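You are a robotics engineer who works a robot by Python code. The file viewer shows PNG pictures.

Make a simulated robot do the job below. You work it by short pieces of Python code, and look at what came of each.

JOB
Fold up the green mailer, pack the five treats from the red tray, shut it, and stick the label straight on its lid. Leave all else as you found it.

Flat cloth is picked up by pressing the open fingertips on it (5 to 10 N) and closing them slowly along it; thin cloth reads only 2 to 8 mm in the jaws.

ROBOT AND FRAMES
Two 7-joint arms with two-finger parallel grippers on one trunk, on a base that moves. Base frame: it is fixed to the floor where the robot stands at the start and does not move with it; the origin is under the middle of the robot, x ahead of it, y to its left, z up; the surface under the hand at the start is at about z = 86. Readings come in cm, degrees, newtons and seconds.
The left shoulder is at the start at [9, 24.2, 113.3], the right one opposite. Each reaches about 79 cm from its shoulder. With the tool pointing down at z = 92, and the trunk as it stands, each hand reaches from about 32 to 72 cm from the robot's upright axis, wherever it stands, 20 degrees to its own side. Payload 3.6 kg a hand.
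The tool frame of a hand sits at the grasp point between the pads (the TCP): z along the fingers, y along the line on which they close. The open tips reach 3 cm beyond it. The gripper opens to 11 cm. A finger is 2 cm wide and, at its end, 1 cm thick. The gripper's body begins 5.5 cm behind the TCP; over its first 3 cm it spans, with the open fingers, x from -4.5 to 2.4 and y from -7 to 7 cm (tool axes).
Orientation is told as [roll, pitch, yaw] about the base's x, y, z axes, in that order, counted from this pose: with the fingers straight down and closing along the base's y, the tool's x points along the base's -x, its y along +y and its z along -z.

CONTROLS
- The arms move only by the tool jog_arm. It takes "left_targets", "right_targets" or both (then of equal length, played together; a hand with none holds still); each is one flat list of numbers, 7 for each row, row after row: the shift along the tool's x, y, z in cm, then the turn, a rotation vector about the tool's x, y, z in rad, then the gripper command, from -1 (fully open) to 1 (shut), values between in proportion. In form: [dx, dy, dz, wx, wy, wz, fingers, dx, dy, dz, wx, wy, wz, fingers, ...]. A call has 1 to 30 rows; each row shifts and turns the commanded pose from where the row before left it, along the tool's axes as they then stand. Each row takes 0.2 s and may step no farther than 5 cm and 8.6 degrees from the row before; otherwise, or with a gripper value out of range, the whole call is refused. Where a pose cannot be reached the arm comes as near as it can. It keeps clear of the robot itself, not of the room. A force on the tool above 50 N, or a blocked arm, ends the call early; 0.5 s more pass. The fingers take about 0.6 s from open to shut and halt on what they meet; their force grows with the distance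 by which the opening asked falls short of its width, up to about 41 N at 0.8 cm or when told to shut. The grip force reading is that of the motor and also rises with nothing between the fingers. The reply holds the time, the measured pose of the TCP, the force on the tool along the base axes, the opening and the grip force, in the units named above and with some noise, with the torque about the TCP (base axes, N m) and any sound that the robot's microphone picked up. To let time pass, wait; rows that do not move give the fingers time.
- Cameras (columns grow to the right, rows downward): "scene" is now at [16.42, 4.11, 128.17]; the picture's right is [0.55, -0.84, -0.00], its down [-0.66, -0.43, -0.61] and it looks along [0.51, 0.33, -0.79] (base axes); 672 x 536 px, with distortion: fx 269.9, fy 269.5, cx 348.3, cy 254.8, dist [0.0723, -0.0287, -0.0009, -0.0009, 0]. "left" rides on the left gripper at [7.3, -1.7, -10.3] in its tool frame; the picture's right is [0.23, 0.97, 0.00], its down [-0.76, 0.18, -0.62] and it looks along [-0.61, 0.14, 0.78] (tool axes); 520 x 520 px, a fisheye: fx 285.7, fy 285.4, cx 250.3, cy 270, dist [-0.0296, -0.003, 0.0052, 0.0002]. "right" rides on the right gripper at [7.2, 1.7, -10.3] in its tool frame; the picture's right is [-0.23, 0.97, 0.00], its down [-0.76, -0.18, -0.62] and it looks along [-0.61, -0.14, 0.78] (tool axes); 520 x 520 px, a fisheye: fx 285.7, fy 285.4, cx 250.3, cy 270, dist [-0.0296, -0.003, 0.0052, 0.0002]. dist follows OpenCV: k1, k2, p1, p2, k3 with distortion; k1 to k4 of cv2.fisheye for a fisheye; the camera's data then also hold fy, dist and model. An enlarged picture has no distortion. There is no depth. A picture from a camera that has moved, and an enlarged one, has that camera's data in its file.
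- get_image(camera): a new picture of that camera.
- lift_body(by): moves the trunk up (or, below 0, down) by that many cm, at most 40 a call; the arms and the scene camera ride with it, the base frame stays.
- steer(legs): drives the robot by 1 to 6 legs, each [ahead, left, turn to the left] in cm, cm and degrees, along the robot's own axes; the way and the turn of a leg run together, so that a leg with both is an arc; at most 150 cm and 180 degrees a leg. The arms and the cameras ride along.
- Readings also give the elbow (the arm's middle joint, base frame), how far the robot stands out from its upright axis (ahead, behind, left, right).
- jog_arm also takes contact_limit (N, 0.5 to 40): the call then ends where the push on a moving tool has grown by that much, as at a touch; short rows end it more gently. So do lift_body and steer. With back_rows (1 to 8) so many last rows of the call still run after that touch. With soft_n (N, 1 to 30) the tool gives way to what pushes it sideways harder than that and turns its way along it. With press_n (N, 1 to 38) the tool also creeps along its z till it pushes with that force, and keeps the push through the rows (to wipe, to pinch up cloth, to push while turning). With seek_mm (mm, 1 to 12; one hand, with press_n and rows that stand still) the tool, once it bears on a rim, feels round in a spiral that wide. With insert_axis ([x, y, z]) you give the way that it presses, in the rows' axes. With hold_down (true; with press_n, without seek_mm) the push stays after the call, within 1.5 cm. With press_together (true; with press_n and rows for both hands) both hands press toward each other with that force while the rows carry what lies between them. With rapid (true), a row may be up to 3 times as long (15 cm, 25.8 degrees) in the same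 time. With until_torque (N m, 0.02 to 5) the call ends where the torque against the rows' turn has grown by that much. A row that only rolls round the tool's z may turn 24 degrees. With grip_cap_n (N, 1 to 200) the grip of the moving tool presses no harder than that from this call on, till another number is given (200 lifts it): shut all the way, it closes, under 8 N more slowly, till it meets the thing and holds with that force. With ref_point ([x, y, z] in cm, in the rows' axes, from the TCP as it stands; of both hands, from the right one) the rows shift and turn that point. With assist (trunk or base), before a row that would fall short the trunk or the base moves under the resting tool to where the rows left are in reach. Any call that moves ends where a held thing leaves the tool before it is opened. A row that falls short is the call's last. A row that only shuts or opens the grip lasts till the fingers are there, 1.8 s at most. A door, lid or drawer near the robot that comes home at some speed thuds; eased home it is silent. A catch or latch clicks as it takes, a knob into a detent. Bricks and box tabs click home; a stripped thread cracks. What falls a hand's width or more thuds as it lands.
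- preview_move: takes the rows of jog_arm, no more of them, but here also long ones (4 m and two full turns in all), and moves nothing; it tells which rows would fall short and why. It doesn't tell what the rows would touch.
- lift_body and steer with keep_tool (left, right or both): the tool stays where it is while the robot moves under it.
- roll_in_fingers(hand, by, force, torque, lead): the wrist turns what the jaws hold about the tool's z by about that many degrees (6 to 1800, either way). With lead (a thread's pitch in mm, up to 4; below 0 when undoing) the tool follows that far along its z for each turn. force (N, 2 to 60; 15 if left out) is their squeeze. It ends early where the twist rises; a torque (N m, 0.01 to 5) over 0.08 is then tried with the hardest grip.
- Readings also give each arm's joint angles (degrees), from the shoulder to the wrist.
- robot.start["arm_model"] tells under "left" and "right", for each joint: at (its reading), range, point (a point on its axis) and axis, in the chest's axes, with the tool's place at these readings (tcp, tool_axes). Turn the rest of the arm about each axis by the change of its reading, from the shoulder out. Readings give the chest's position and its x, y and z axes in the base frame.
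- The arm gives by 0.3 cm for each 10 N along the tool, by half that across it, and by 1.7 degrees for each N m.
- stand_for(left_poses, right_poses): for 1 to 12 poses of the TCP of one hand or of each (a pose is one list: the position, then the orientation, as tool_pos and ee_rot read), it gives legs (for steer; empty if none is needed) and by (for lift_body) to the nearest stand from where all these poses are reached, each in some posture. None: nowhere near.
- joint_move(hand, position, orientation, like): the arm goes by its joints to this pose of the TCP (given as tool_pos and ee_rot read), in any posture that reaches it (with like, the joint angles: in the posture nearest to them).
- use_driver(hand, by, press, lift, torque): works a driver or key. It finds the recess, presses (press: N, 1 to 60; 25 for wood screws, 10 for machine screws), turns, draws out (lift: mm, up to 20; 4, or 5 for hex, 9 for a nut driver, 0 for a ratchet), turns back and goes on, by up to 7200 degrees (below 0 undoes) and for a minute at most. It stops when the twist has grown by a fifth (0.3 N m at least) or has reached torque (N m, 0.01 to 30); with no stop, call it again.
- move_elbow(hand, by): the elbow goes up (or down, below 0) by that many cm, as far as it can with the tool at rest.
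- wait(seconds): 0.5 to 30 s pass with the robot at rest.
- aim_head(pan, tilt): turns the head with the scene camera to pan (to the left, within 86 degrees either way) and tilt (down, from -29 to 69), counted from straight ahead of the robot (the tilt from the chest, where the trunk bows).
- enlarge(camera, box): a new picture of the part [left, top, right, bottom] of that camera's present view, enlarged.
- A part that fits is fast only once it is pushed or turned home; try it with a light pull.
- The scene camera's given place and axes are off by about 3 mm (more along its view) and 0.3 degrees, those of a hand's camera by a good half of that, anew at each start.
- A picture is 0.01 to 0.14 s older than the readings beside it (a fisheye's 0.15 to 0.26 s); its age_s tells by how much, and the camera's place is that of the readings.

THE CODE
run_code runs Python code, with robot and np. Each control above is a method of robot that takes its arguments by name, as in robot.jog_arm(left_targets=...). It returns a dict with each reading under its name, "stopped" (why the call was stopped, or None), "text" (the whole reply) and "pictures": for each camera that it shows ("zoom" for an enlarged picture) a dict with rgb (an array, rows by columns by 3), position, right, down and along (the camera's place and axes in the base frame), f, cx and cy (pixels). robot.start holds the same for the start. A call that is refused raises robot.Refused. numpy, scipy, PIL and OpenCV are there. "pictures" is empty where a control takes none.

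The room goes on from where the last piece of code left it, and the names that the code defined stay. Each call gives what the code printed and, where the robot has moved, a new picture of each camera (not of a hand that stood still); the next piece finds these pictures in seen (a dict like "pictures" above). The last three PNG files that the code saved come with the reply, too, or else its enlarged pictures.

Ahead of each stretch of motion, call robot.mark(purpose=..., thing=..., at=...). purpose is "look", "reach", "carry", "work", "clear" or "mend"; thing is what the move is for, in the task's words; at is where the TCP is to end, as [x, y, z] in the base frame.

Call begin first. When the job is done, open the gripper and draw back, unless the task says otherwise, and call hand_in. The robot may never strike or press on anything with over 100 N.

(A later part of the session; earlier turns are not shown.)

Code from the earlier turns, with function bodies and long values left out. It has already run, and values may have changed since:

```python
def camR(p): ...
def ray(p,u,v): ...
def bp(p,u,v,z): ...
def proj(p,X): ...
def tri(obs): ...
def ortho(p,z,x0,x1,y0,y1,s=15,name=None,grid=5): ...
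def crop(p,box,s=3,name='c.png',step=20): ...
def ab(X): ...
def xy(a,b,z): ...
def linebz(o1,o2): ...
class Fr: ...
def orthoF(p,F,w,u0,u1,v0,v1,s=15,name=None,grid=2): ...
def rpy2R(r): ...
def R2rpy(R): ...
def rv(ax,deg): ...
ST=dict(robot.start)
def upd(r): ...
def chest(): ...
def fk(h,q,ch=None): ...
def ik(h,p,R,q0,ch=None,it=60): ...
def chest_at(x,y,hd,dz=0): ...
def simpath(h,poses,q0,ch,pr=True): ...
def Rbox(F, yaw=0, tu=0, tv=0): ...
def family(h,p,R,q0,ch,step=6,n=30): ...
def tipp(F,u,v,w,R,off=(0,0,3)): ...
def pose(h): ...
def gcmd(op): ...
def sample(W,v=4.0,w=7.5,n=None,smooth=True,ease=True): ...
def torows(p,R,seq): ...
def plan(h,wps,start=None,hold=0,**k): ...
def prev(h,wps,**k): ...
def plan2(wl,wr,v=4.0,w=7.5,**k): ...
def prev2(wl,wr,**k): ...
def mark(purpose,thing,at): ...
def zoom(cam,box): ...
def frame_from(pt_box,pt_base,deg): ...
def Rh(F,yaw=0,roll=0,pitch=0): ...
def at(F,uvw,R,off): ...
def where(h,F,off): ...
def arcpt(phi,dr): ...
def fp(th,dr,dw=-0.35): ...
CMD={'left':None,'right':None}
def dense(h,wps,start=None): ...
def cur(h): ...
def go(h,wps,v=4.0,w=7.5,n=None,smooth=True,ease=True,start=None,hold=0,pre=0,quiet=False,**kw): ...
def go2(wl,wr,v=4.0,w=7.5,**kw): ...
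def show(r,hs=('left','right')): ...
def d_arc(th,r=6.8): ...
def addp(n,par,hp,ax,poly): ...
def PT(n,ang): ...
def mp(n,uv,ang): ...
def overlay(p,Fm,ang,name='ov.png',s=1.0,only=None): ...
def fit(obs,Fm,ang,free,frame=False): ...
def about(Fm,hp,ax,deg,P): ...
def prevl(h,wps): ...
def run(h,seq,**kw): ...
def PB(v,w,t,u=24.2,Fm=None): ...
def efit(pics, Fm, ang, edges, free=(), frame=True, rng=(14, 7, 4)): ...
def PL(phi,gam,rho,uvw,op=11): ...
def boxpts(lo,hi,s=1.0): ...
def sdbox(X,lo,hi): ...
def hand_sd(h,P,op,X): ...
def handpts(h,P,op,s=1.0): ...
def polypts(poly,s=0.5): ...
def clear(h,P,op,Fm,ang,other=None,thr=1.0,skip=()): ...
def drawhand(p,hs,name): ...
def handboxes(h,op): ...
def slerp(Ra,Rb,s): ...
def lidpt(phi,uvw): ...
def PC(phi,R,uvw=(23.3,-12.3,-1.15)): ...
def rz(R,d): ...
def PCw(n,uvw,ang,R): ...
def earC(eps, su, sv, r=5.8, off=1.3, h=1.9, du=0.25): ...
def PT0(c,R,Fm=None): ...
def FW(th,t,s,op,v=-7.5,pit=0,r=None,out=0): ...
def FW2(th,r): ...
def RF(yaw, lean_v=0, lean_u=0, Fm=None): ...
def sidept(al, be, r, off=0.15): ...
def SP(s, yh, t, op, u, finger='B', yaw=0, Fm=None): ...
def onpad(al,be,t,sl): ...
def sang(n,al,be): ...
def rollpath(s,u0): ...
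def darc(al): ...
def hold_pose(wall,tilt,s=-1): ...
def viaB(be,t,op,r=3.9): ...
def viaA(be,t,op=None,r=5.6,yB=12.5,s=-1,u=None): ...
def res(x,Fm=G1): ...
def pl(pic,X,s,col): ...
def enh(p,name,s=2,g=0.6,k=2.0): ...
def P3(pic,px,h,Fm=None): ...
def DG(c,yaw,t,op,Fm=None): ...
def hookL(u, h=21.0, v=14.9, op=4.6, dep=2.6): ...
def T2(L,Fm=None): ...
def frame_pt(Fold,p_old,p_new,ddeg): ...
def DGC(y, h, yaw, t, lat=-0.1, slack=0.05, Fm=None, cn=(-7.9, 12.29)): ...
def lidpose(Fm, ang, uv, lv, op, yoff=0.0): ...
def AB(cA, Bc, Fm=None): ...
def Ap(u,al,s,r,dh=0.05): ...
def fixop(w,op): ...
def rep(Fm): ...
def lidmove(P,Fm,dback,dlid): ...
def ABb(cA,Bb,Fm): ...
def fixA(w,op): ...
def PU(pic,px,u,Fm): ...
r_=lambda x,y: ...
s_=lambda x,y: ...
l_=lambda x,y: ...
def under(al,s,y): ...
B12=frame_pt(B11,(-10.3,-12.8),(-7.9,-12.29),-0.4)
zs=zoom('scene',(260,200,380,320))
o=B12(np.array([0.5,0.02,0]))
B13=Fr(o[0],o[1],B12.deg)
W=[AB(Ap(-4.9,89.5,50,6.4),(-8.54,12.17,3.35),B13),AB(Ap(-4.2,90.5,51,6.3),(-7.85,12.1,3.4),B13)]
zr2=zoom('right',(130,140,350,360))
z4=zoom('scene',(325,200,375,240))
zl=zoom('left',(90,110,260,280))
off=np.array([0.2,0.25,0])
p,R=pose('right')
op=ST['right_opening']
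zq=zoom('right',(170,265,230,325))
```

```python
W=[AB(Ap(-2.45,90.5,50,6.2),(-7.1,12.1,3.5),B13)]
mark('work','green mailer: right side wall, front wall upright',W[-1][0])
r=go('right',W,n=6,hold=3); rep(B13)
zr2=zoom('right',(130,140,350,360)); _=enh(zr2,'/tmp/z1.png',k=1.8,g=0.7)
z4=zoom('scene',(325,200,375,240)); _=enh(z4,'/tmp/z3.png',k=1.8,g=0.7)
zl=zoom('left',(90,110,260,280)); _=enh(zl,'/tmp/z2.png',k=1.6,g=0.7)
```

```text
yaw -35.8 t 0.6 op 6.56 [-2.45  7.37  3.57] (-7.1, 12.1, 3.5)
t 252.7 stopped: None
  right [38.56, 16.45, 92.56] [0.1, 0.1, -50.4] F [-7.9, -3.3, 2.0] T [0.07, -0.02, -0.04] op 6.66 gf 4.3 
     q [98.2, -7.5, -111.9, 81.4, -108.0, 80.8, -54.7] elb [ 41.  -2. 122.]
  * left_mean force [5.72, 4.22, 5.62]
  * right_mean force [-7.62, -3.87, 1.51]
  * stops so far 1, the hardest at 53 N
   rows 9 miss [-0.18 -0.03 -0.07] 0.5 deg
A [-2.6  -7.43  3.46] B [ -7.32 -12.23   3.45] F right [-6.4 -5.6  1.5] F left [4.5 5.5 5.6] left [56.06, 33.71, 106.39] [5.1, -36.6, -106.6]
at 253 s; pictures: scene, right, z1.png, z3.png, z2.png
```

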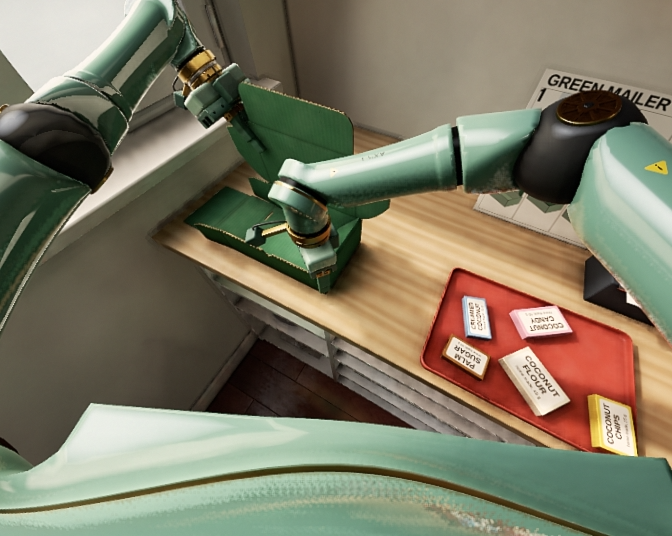

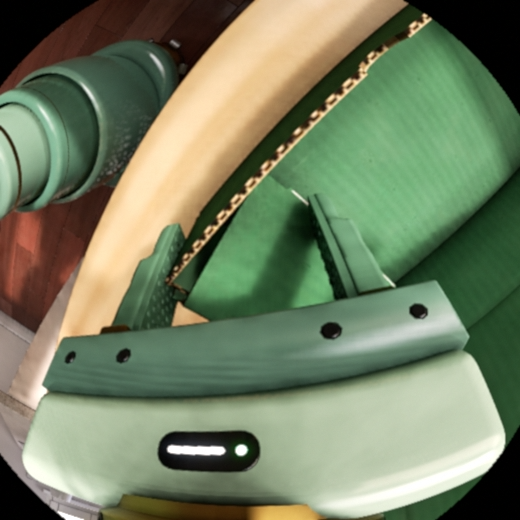

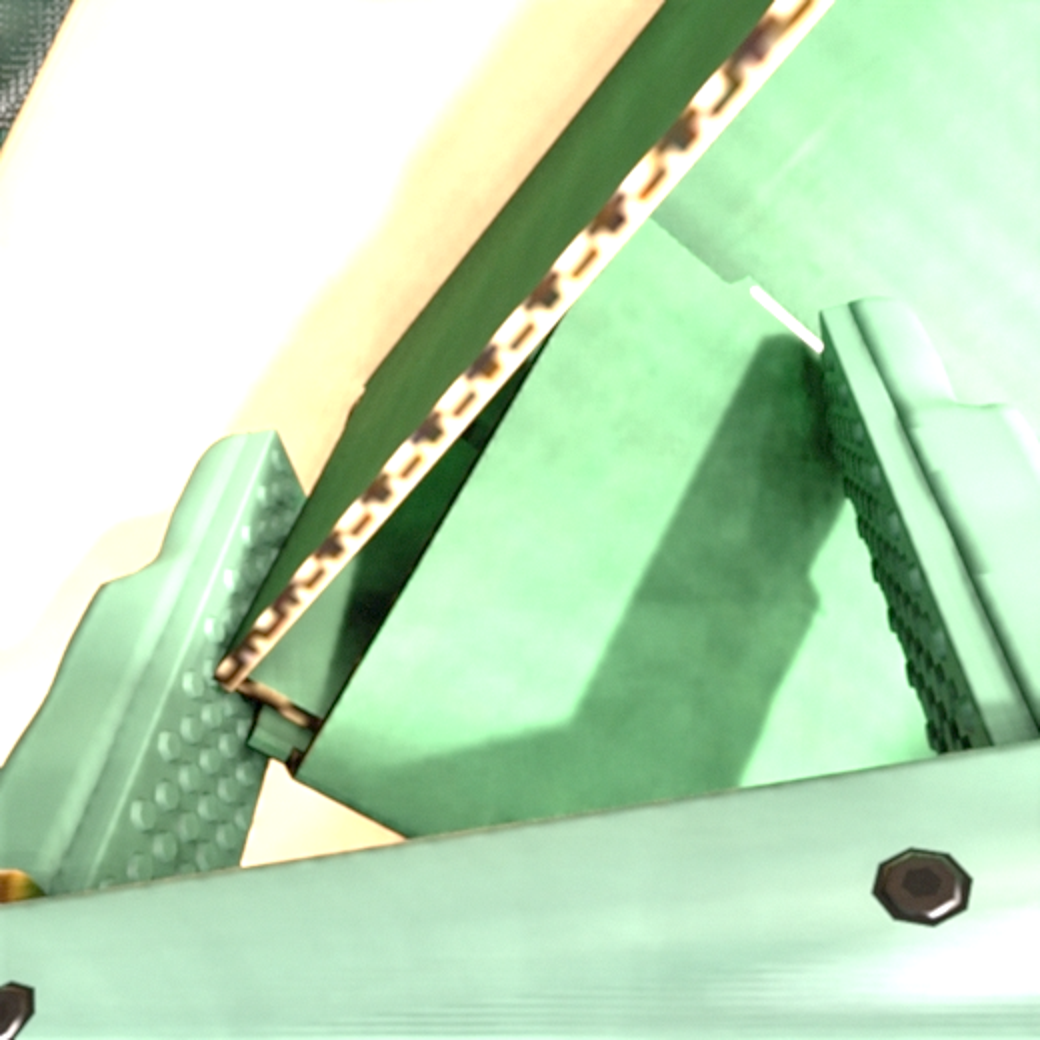

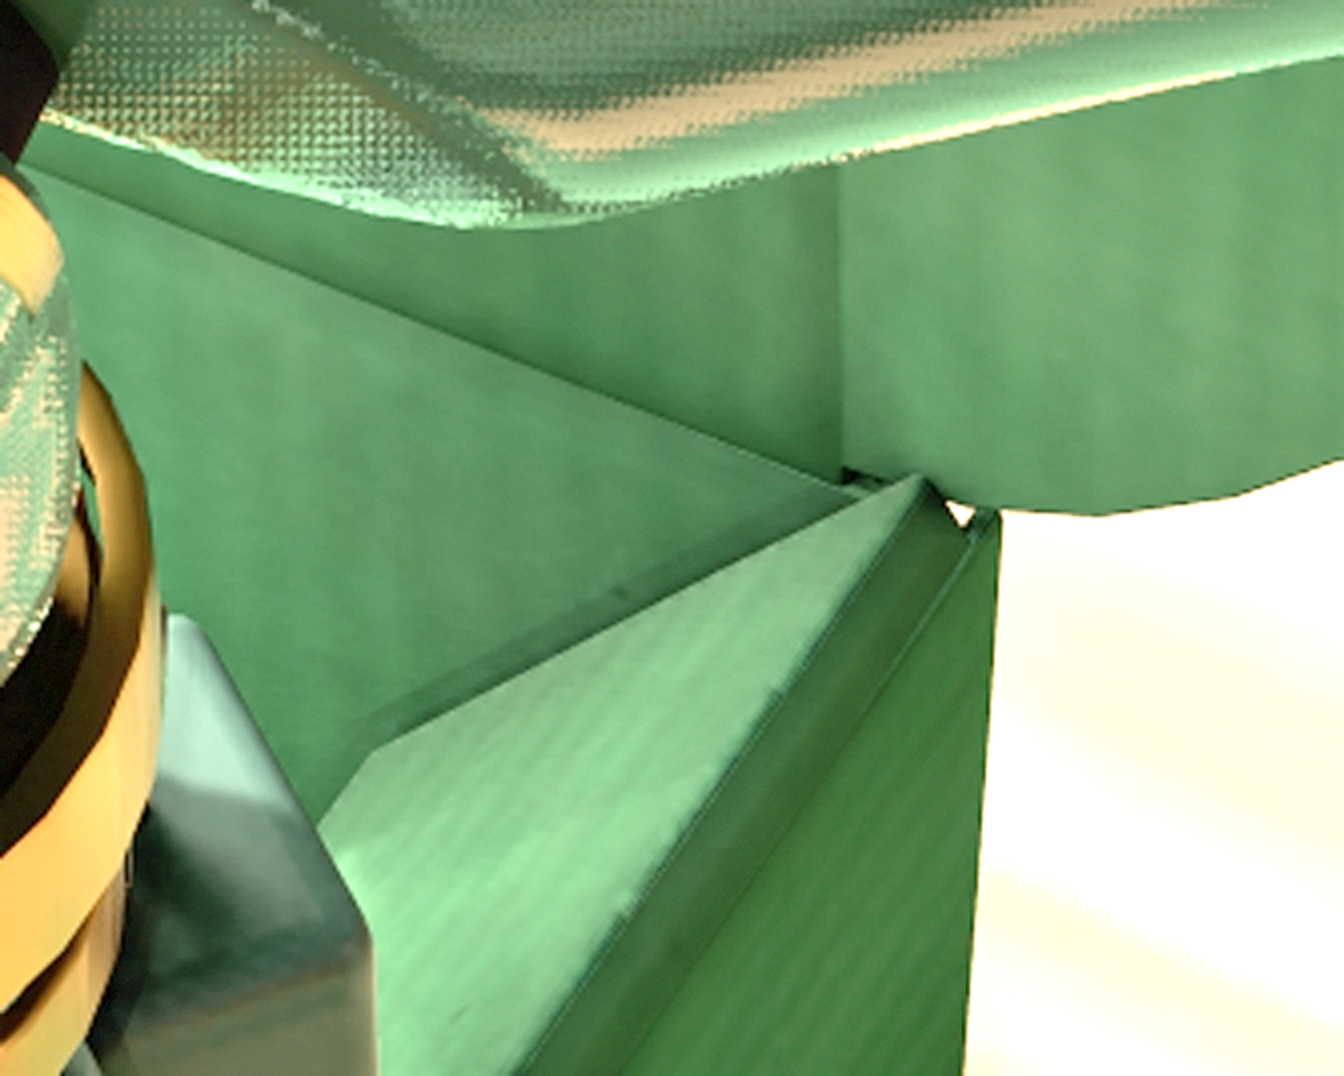

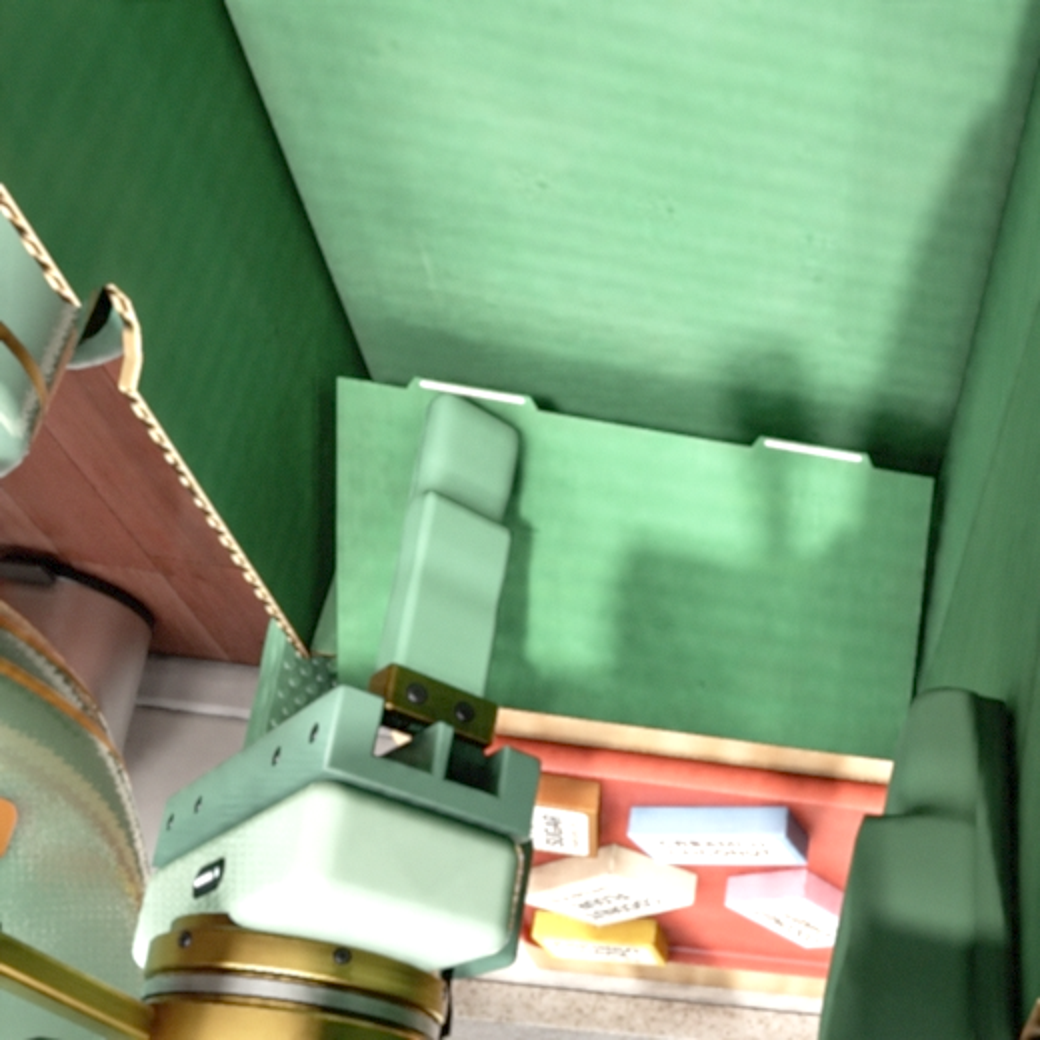

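```python
print(B13.o,B13.deg)
ps=robot.get_image(camera='scene')['pictures']['scene']
pl=robot.get_image(camera='left')['pictures']['left']
pr=robot.get_image(camera='right')['pictures']['right']
from PIL import Image
Image.fromarray(ps['rgb']).resize((1344,1072)).save('s.png')
Image.fromarray(pl['rgb']).resize((1040,1040)).save('l.png')
Image.fromarray(pr['rgb']).resize((1040,1040)).save('r.png')
```

```text
[46.14 24.35 86.1 ] -14.44
at 253 s; pictures: s.png, l.png, r.png
```

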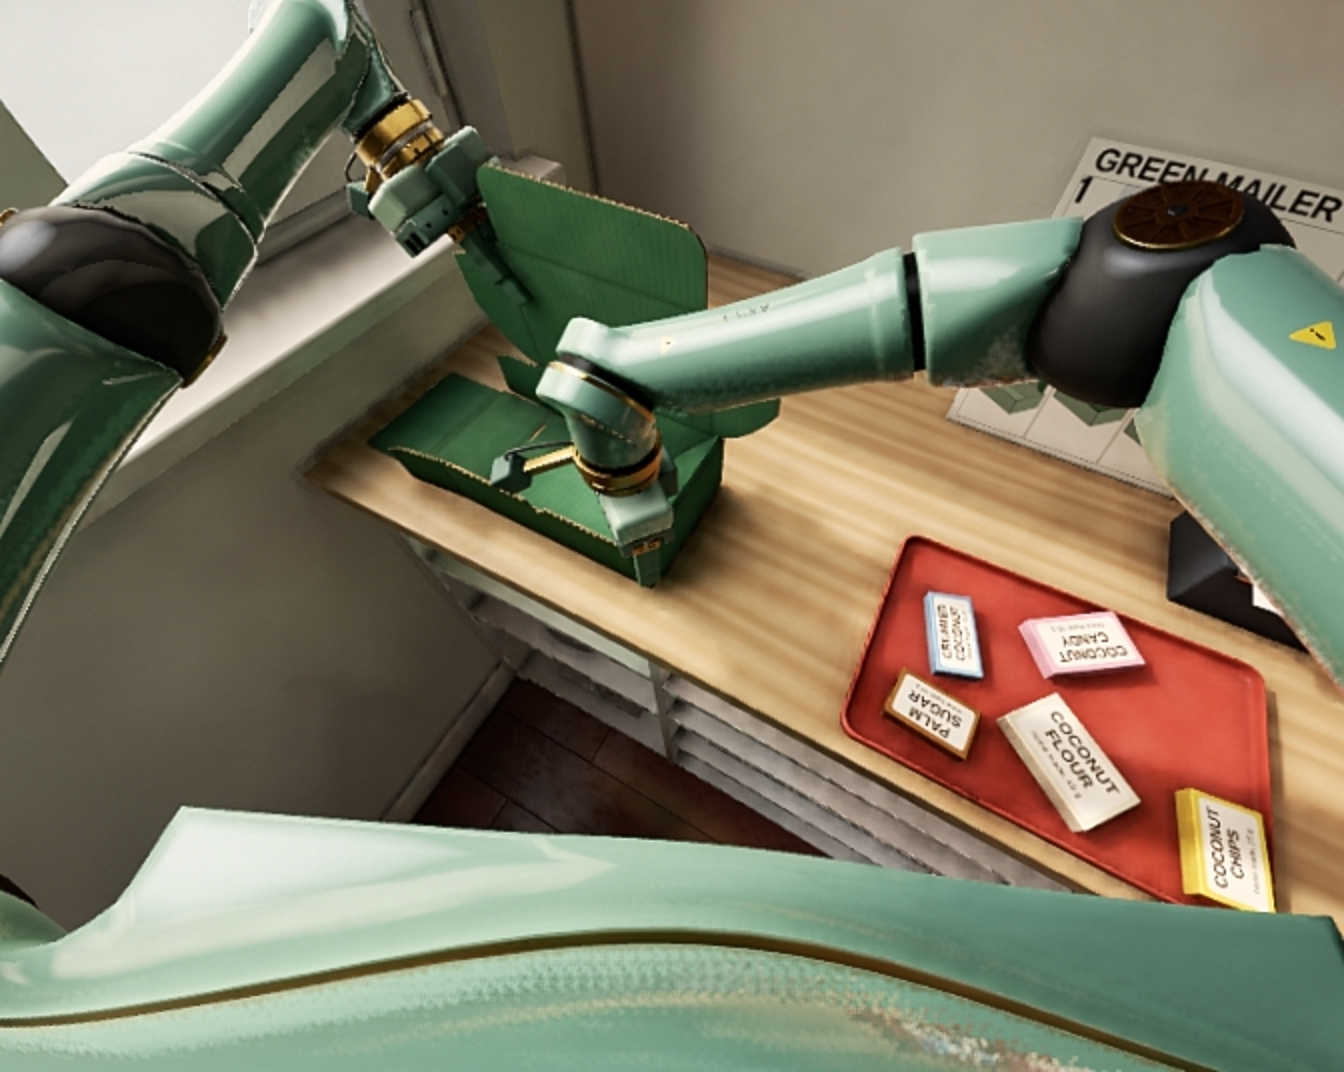

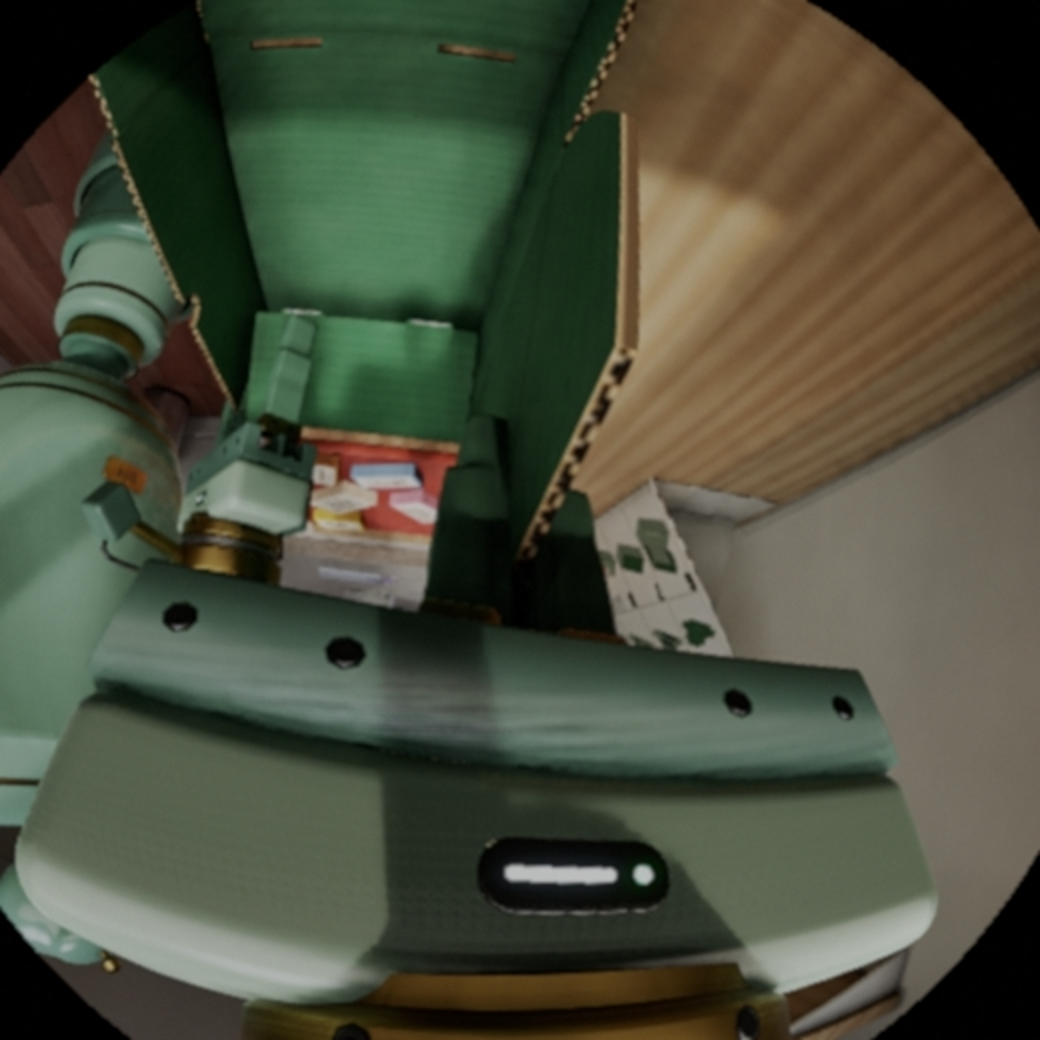

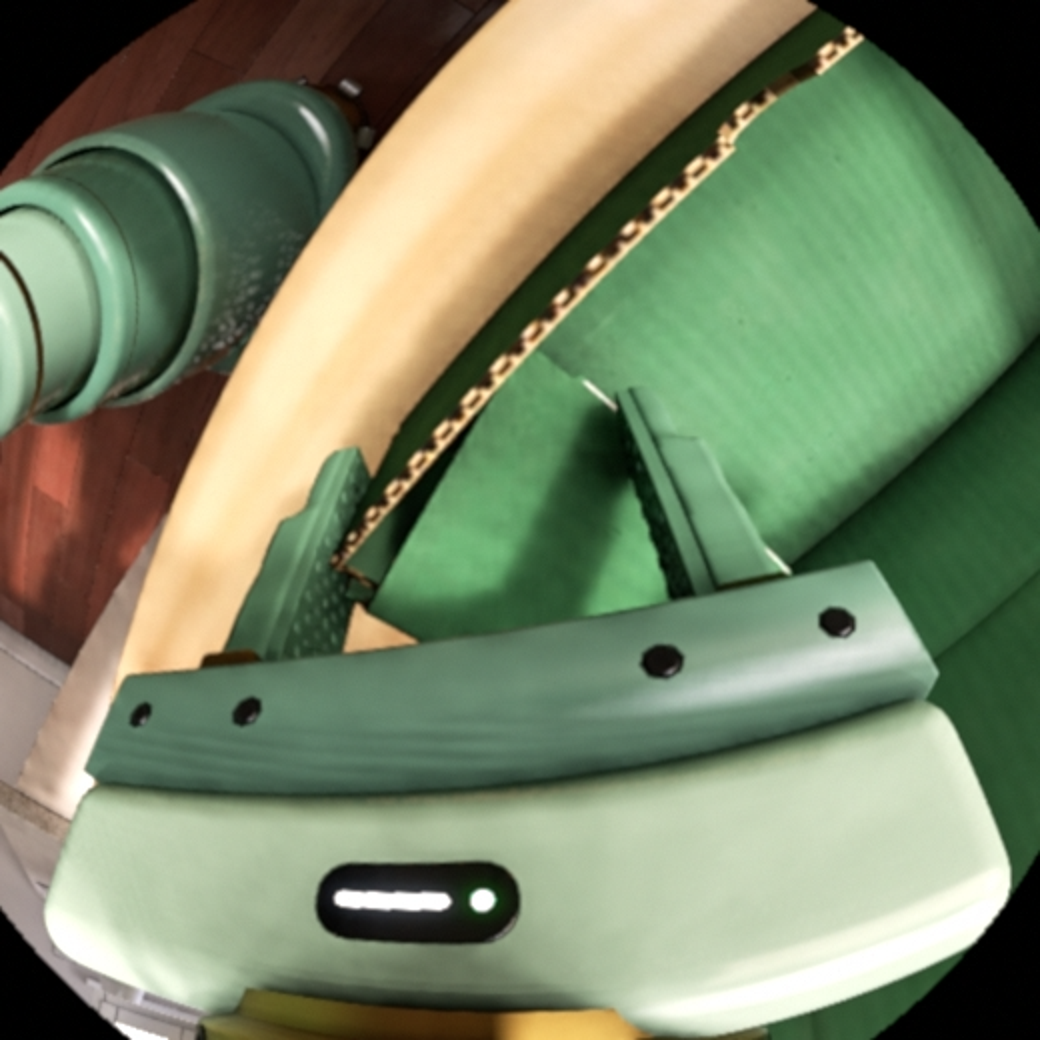

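```python
zr=zoom('right',(140,210,260,330)); zl=zoom('left',(90,110,260,280))
enh(zr,'a.png',2,0.7,1.0) if False else None
Image.fromarray(zr['rgb']).resize((1040,1040),Image.BICUBIC).save('a.png')
Image.fromarray(np.clip((zl['rgb']/255.)**0.7*300,0,255).astype('uint8')).resize((1040,1040),Image.BICUBIC).save('b.png')
print(zr['rgb'].shape)
for s in (50,62,72,82,90):
    print(s,Ap(-3,90.5,s,5.9))
```

```text
(520, 520, 3)
50 (-3, np.float64(7.562815049577613), np.float64(3.7961047936537087))
62 (-3, np.float64(8.548236318368467), np.float64(3.0152287664627617))
72 (-3, np.float64(9.473639297052175), np.float64(2.533702303938818))
82 (-3, np.float64(10.463663217031966), np.float64(2.2205093934688738))
90 (-3, np.float64(11.281939210644204), np.float64(2.0968668488654503))
at 253 s; pictures: a.png, b.png
```

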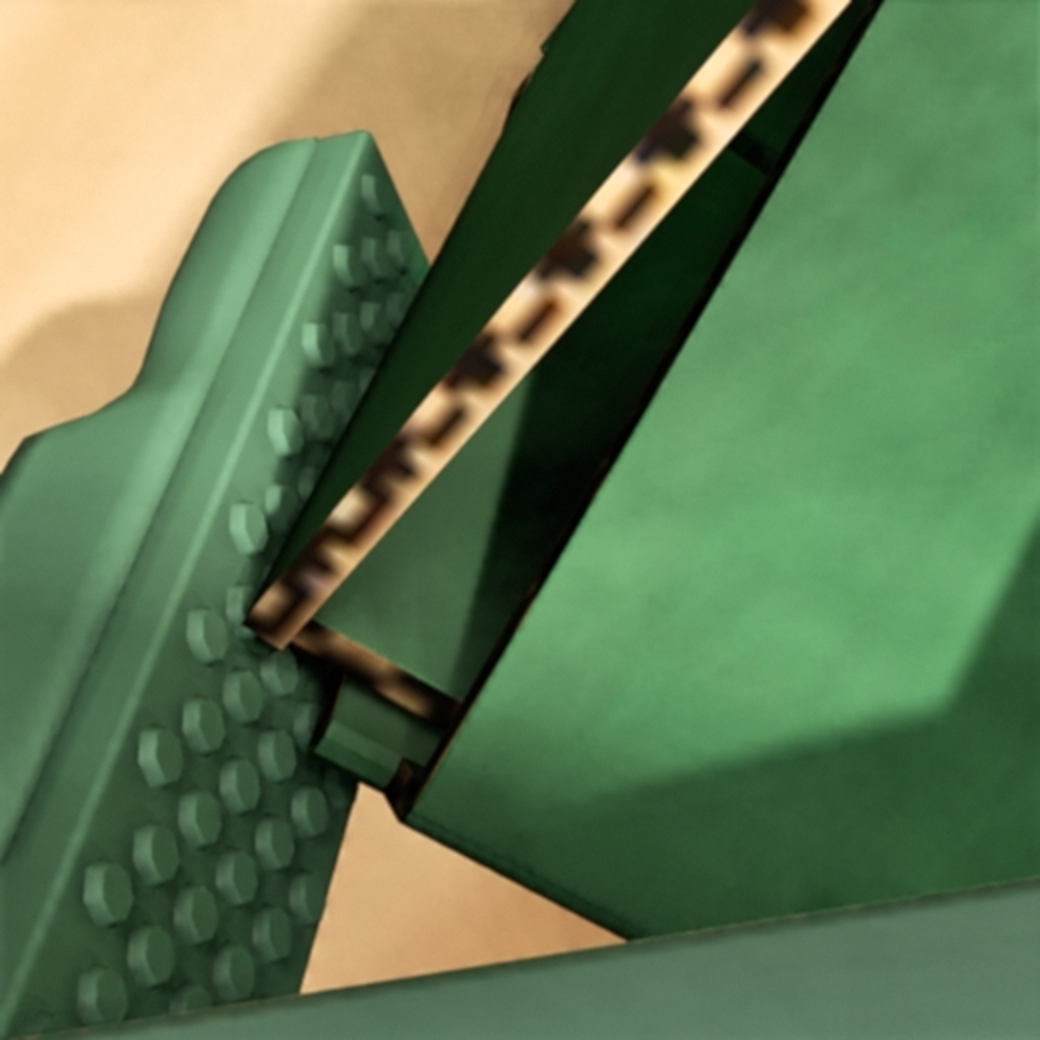

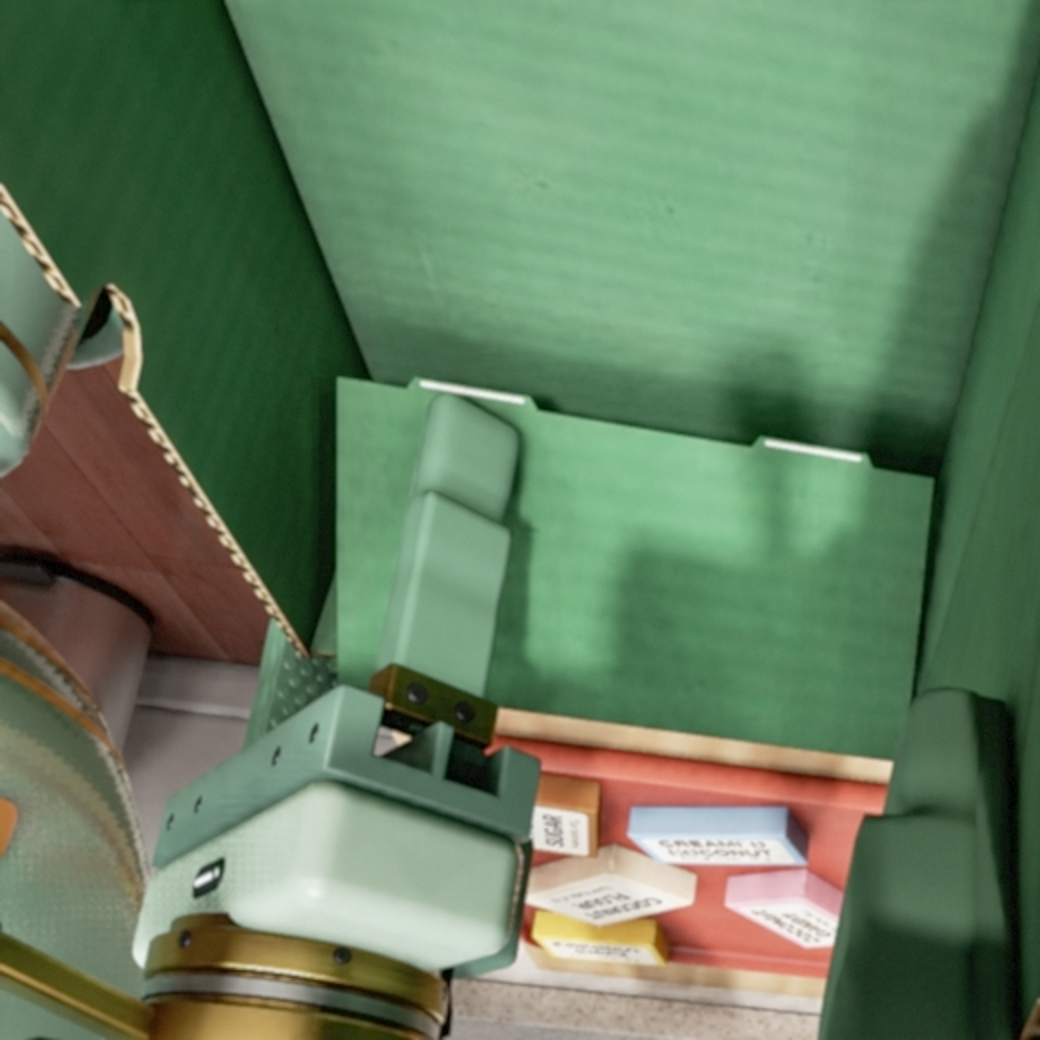

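```python
def mf(h,Fm): return Fm.R.T@np.array(ST[h+'_mean force'])
print({k:ST[k] for k in ST if 'grip' in k or 'opening' in k})
steps=[(56,-2.7,6.15,3.4),(62,-2.9,6.1,3.2)]
for s,u,r,hb in steps:
    w=AB(Ap(u,90.5,s,r),(-7.1,12.1,hb),B13)
    mark('work','mailer: right inner wall',w[0])
    rr=go('right',[w],n=2,hold=3,quiet=True,smooth=False,ease=False)
    rep(B13); print(s,'grip',{k:ST[k] for k in ST if 'grip' in k or 'opening' in k},rr['stopped'],[l for l in rr['text'].split('\n') if 'ound' in l])
    if np.linalg.norm(mf('right',B13))>18 or rr['stopped']: break
zr=zoom('right',(140,210,260,330)); zl=zoom('left',(90,110,260,280))
Image.fromarray(zr['rgb']).resize((1040,1040),Image.BICUBIC).save('a.png')
enh(zl,'b.png',2,0.7,1.3);
```

```text
{'left_opening': 0.28, 'left_grip_force': 31.9, 'right_opening': 6.66, 'right_grip_force': 4.3}
yaw -36.8 t -2.2 op 6.01 [-2.7   7.9   3.17] (-7.1, 12.1, 3.4)
A [-2.92 -7.96  3.17] B [ -7.36 -12.22   3.41] F right [-6.2 -9.   3.2] F left [5.4 7.7 4.9] left [56.12, 33.78, 106.32] [5.6, -36.6, -106.7]
56 grip {'left_opening': 0.28, 'left_grip_force': 32.5, 'right_opening': 6.07, 'right_grip_force': 2.2} stopped in row 5 (right hand): the held thing left the tool; the commanded pose is now the measured one []
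at 254 s; pictures: scene, right, a.png, b.png
```

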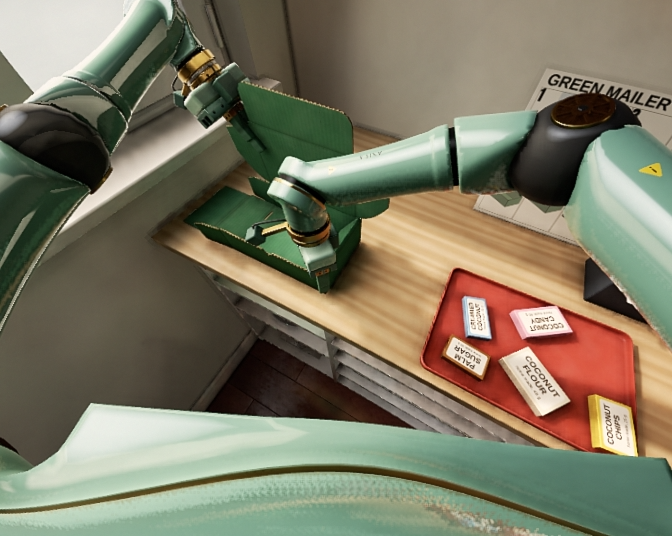

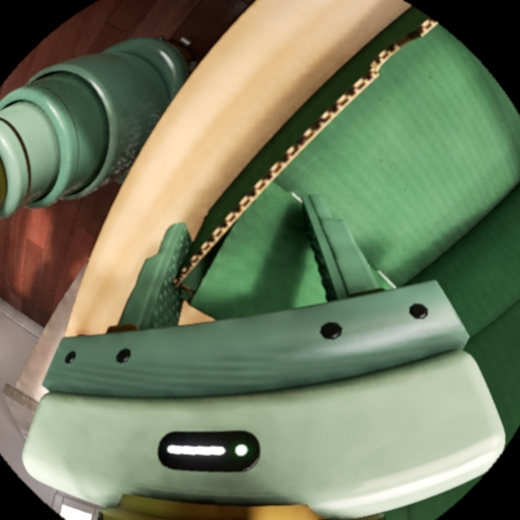

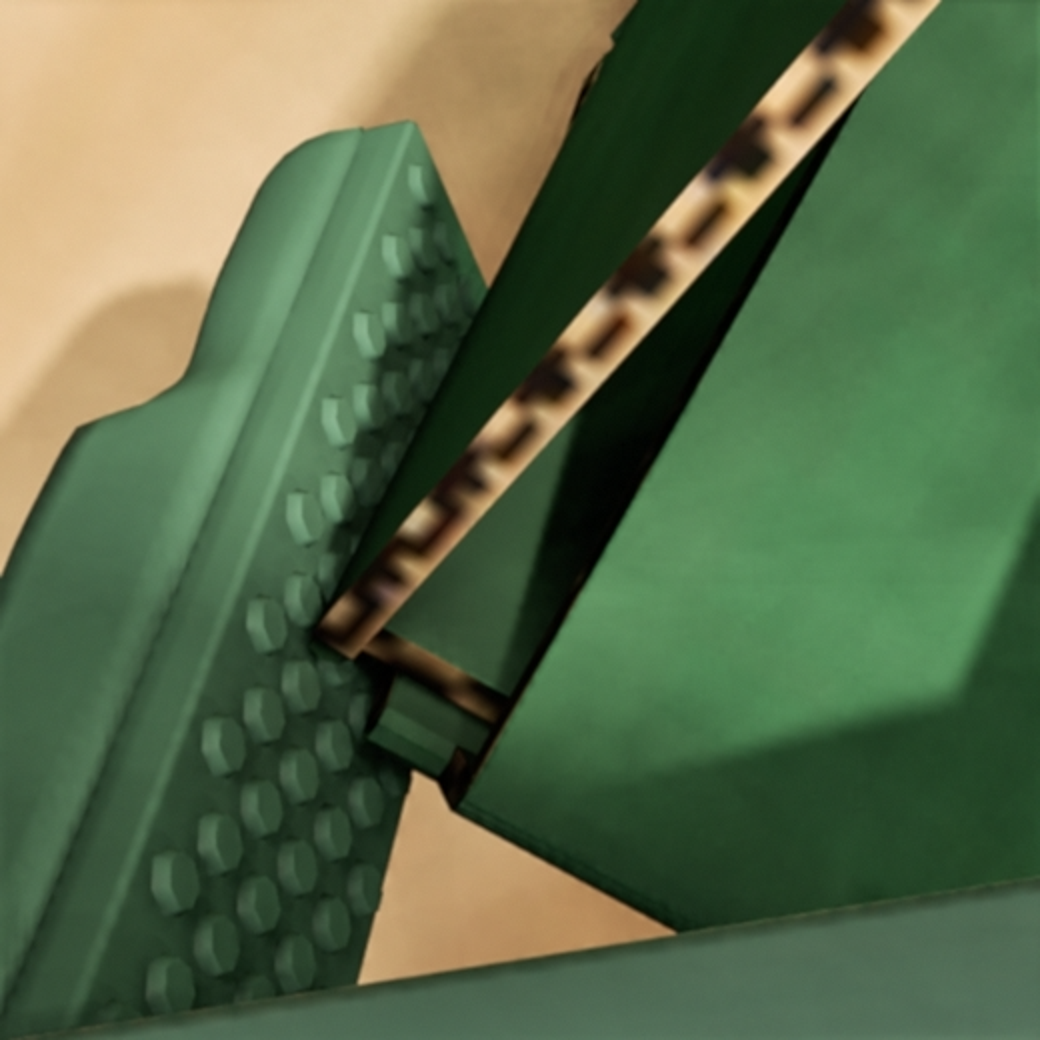

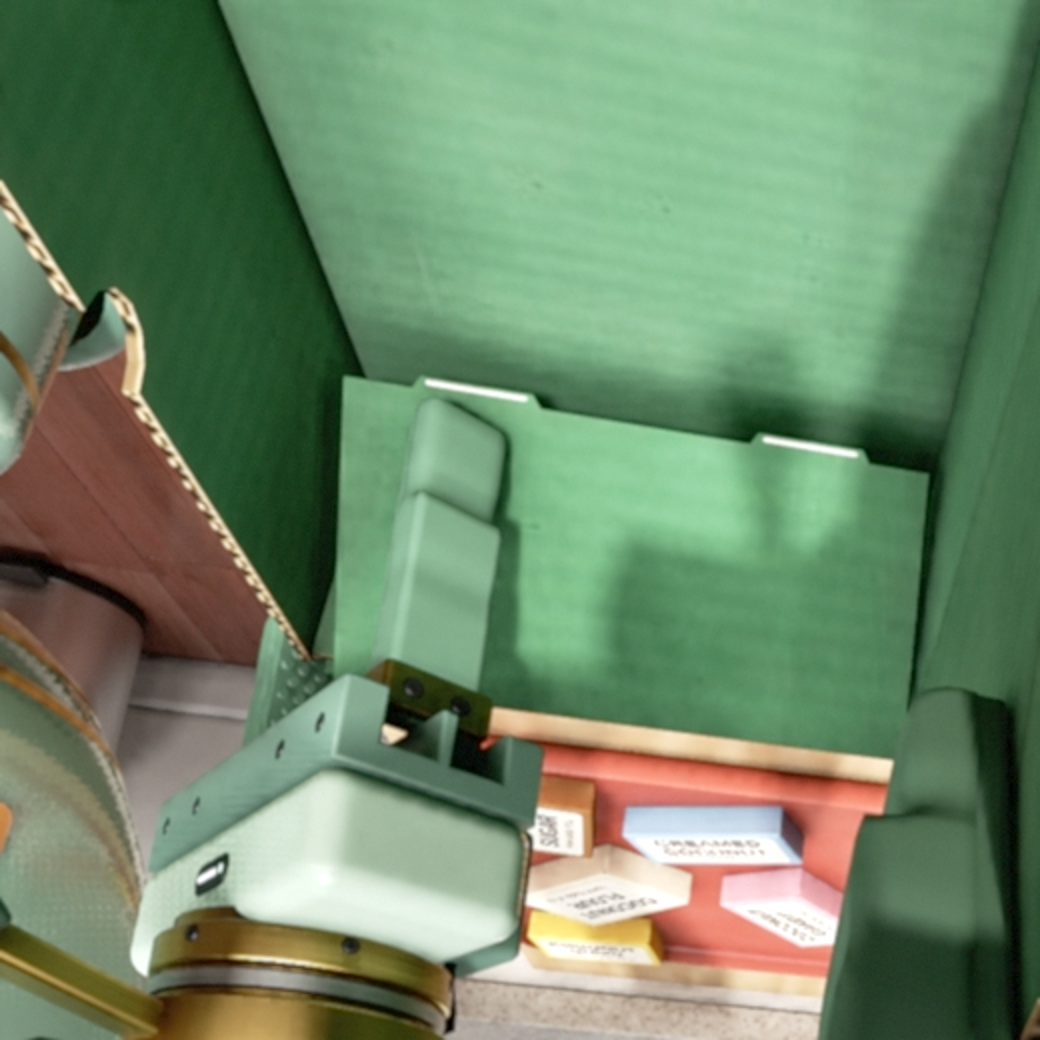

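```python
steps=[(63,-3.0,6.1,3.2),(70,-3.6,6.0,3.0),(77,-4.1,5.9,2.8)]
for s,u,r,hb in steps:
    w=AB(Ap(u,90.5,s,r),(-7.15,12.15,hb),B13)
    mark('work','mailer: right inner wall',w[0])
    rr=go('right',[w],n=2,hold=3,quiet=True,smooth=False,ease=False)
    rep(B13); print(s,'grip',{k:ST[k] for k in ST if 'grip' in k or 'opening' in k},rr['stopped'],[l for l in rr['text'].split('\n') if 'ound' in l])
    if np.linalg.norm(mf('right',B13))>18 or rr['stopped'] or ST['right_grip_force']>12: break
zr=zoom('right',(140,200,270,330)); zl=zoom('left',(90,110,260,280))
Image.fromarray(zr['rgb']).resize((1040,1040),Image.BICUBIC).save('a.png')
enh(zl,'b.png',2,0.7,1.3);
```

```text
yaw -38.5 t -4.4 op 5.42 [-3.    8.55  2.78] (-7.15, 12.15, 3.2)
A [-3.   -8.44  2.96] B [ -7.34 -12.24   3.39] F right [-4.7 -5.   4.3] F left [3.1 4.2 1.1] left [56.32, 33.82, 106.36] [6.1, -36.7, -106.9]
63 grip {'left_opening': 0.28, 'left_grip_force': 31.9, 'right_opening': 5.7, 'right_grip_force': 1.1} stopped in row 5 (right hand): the held thing left the tool; the commanded pose is now the measured one []
at 256 s; pictures: scene, right, a.png, b.png
```

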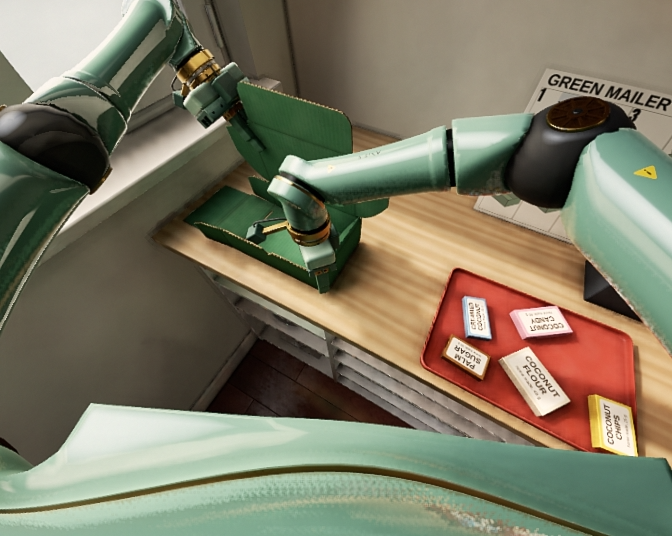

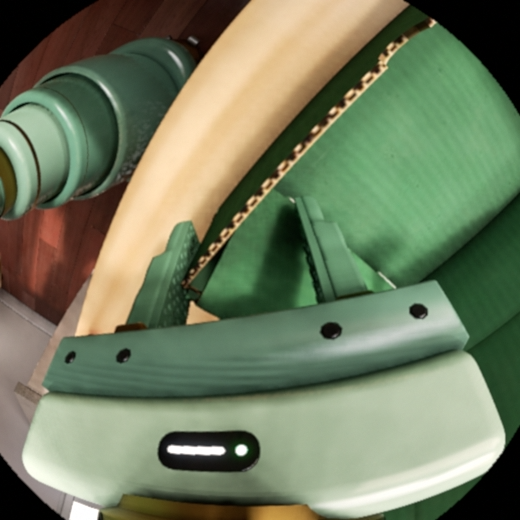

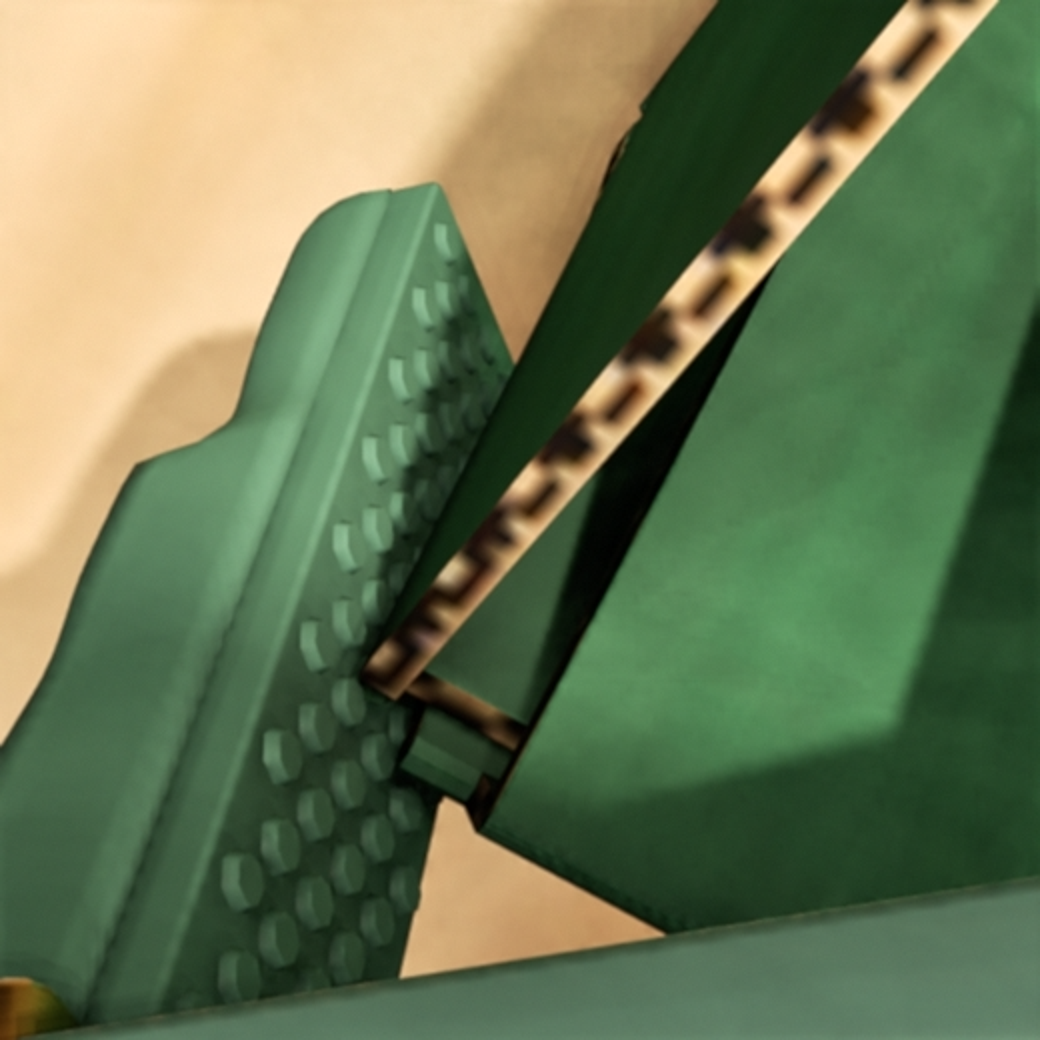

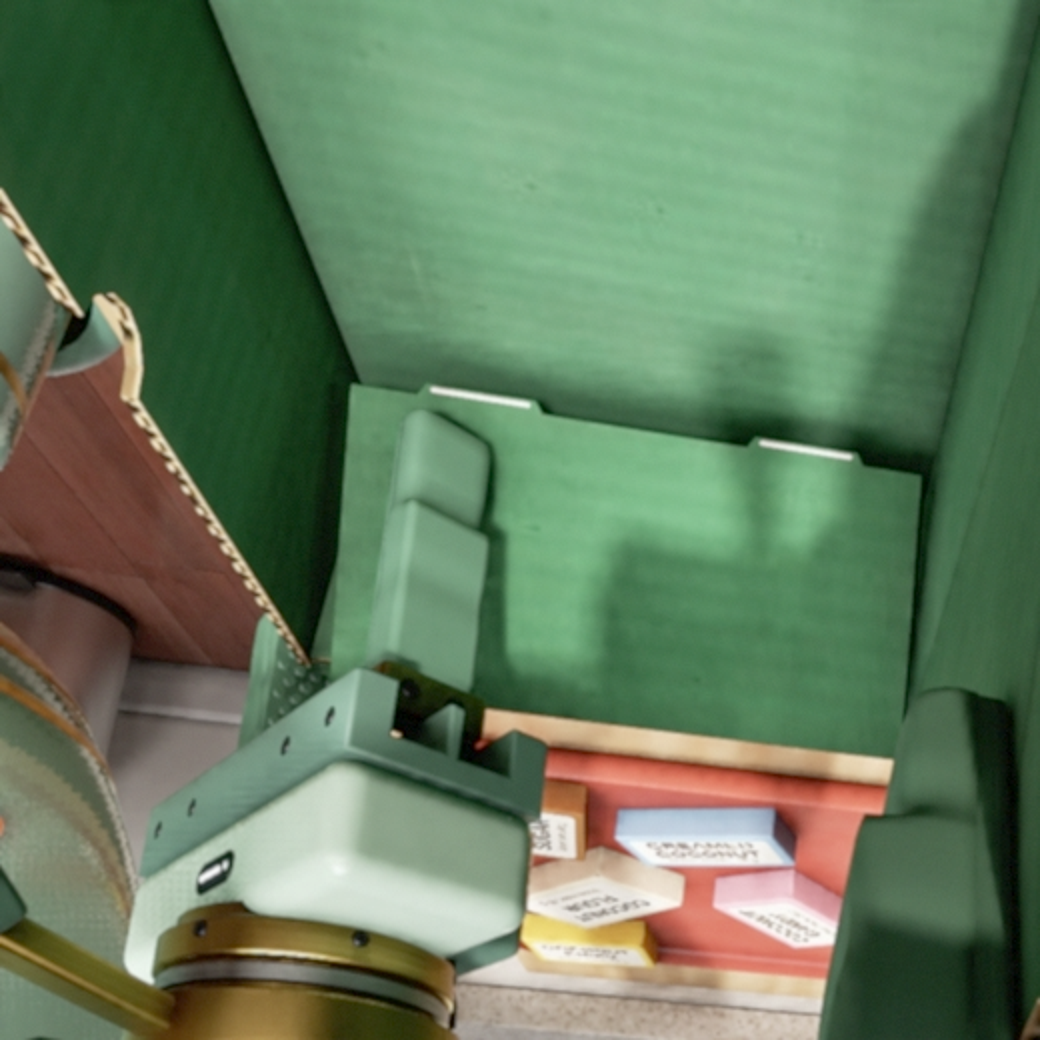

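```python
W=[AB(Ap(u,90.5,s,r),(-7.15,12.15,hb),B13) for s,u,r,hb in [(72,-3.75,6.0,2.9),(80,-4.3,5.9,2.6)]]
mark('work','mailer: right inner wall',W[-1][0])
rr=go('right',W,n=5,hold=2,quiet=True,smooth=False,ease=False)
rep(B13); print('grip',{k:ST[k] for k in ST if 'grip' in k or 'opening' in k},rr['stopped'],[l for l in rr['text'].split('\n') if 'ound' in l])
zr=zoom('right',(160,190,300,330)); zl=zoom('left',(90,110,260,280))
Image.fromarray(zr['rgb']).resize((1040,1040),Image.BICUBIC).save('a.png')
enh(zl,'b.png',2,0.7,1.3);
```

```text
yaw -38.2 t -6.2 op 4.25 [-3.75  9.44  2.44] (-7.15, 12.15, 2.9)
yaw -39.5 t -5.8 op 3.29 [-4.3  10.26  2.27] (-7.15, 12.15, 2.6)
A [ -4.43 -10.14   2.52] B [ -7.29 -12.07   2.85] F right [-1.5  0.3  7.8] F left [2.  3.3 0.9] left [56.31, 33.96, 106.4] [6.6, -36.5, -107.0]
grip {'left_opening': 0.28, 'left_grip_force': 32.6, 'right_opening': 3.32, 'right_grip_force': 3.9} None []
at 258 s; pictures: scene, right, a.png, b.png
```

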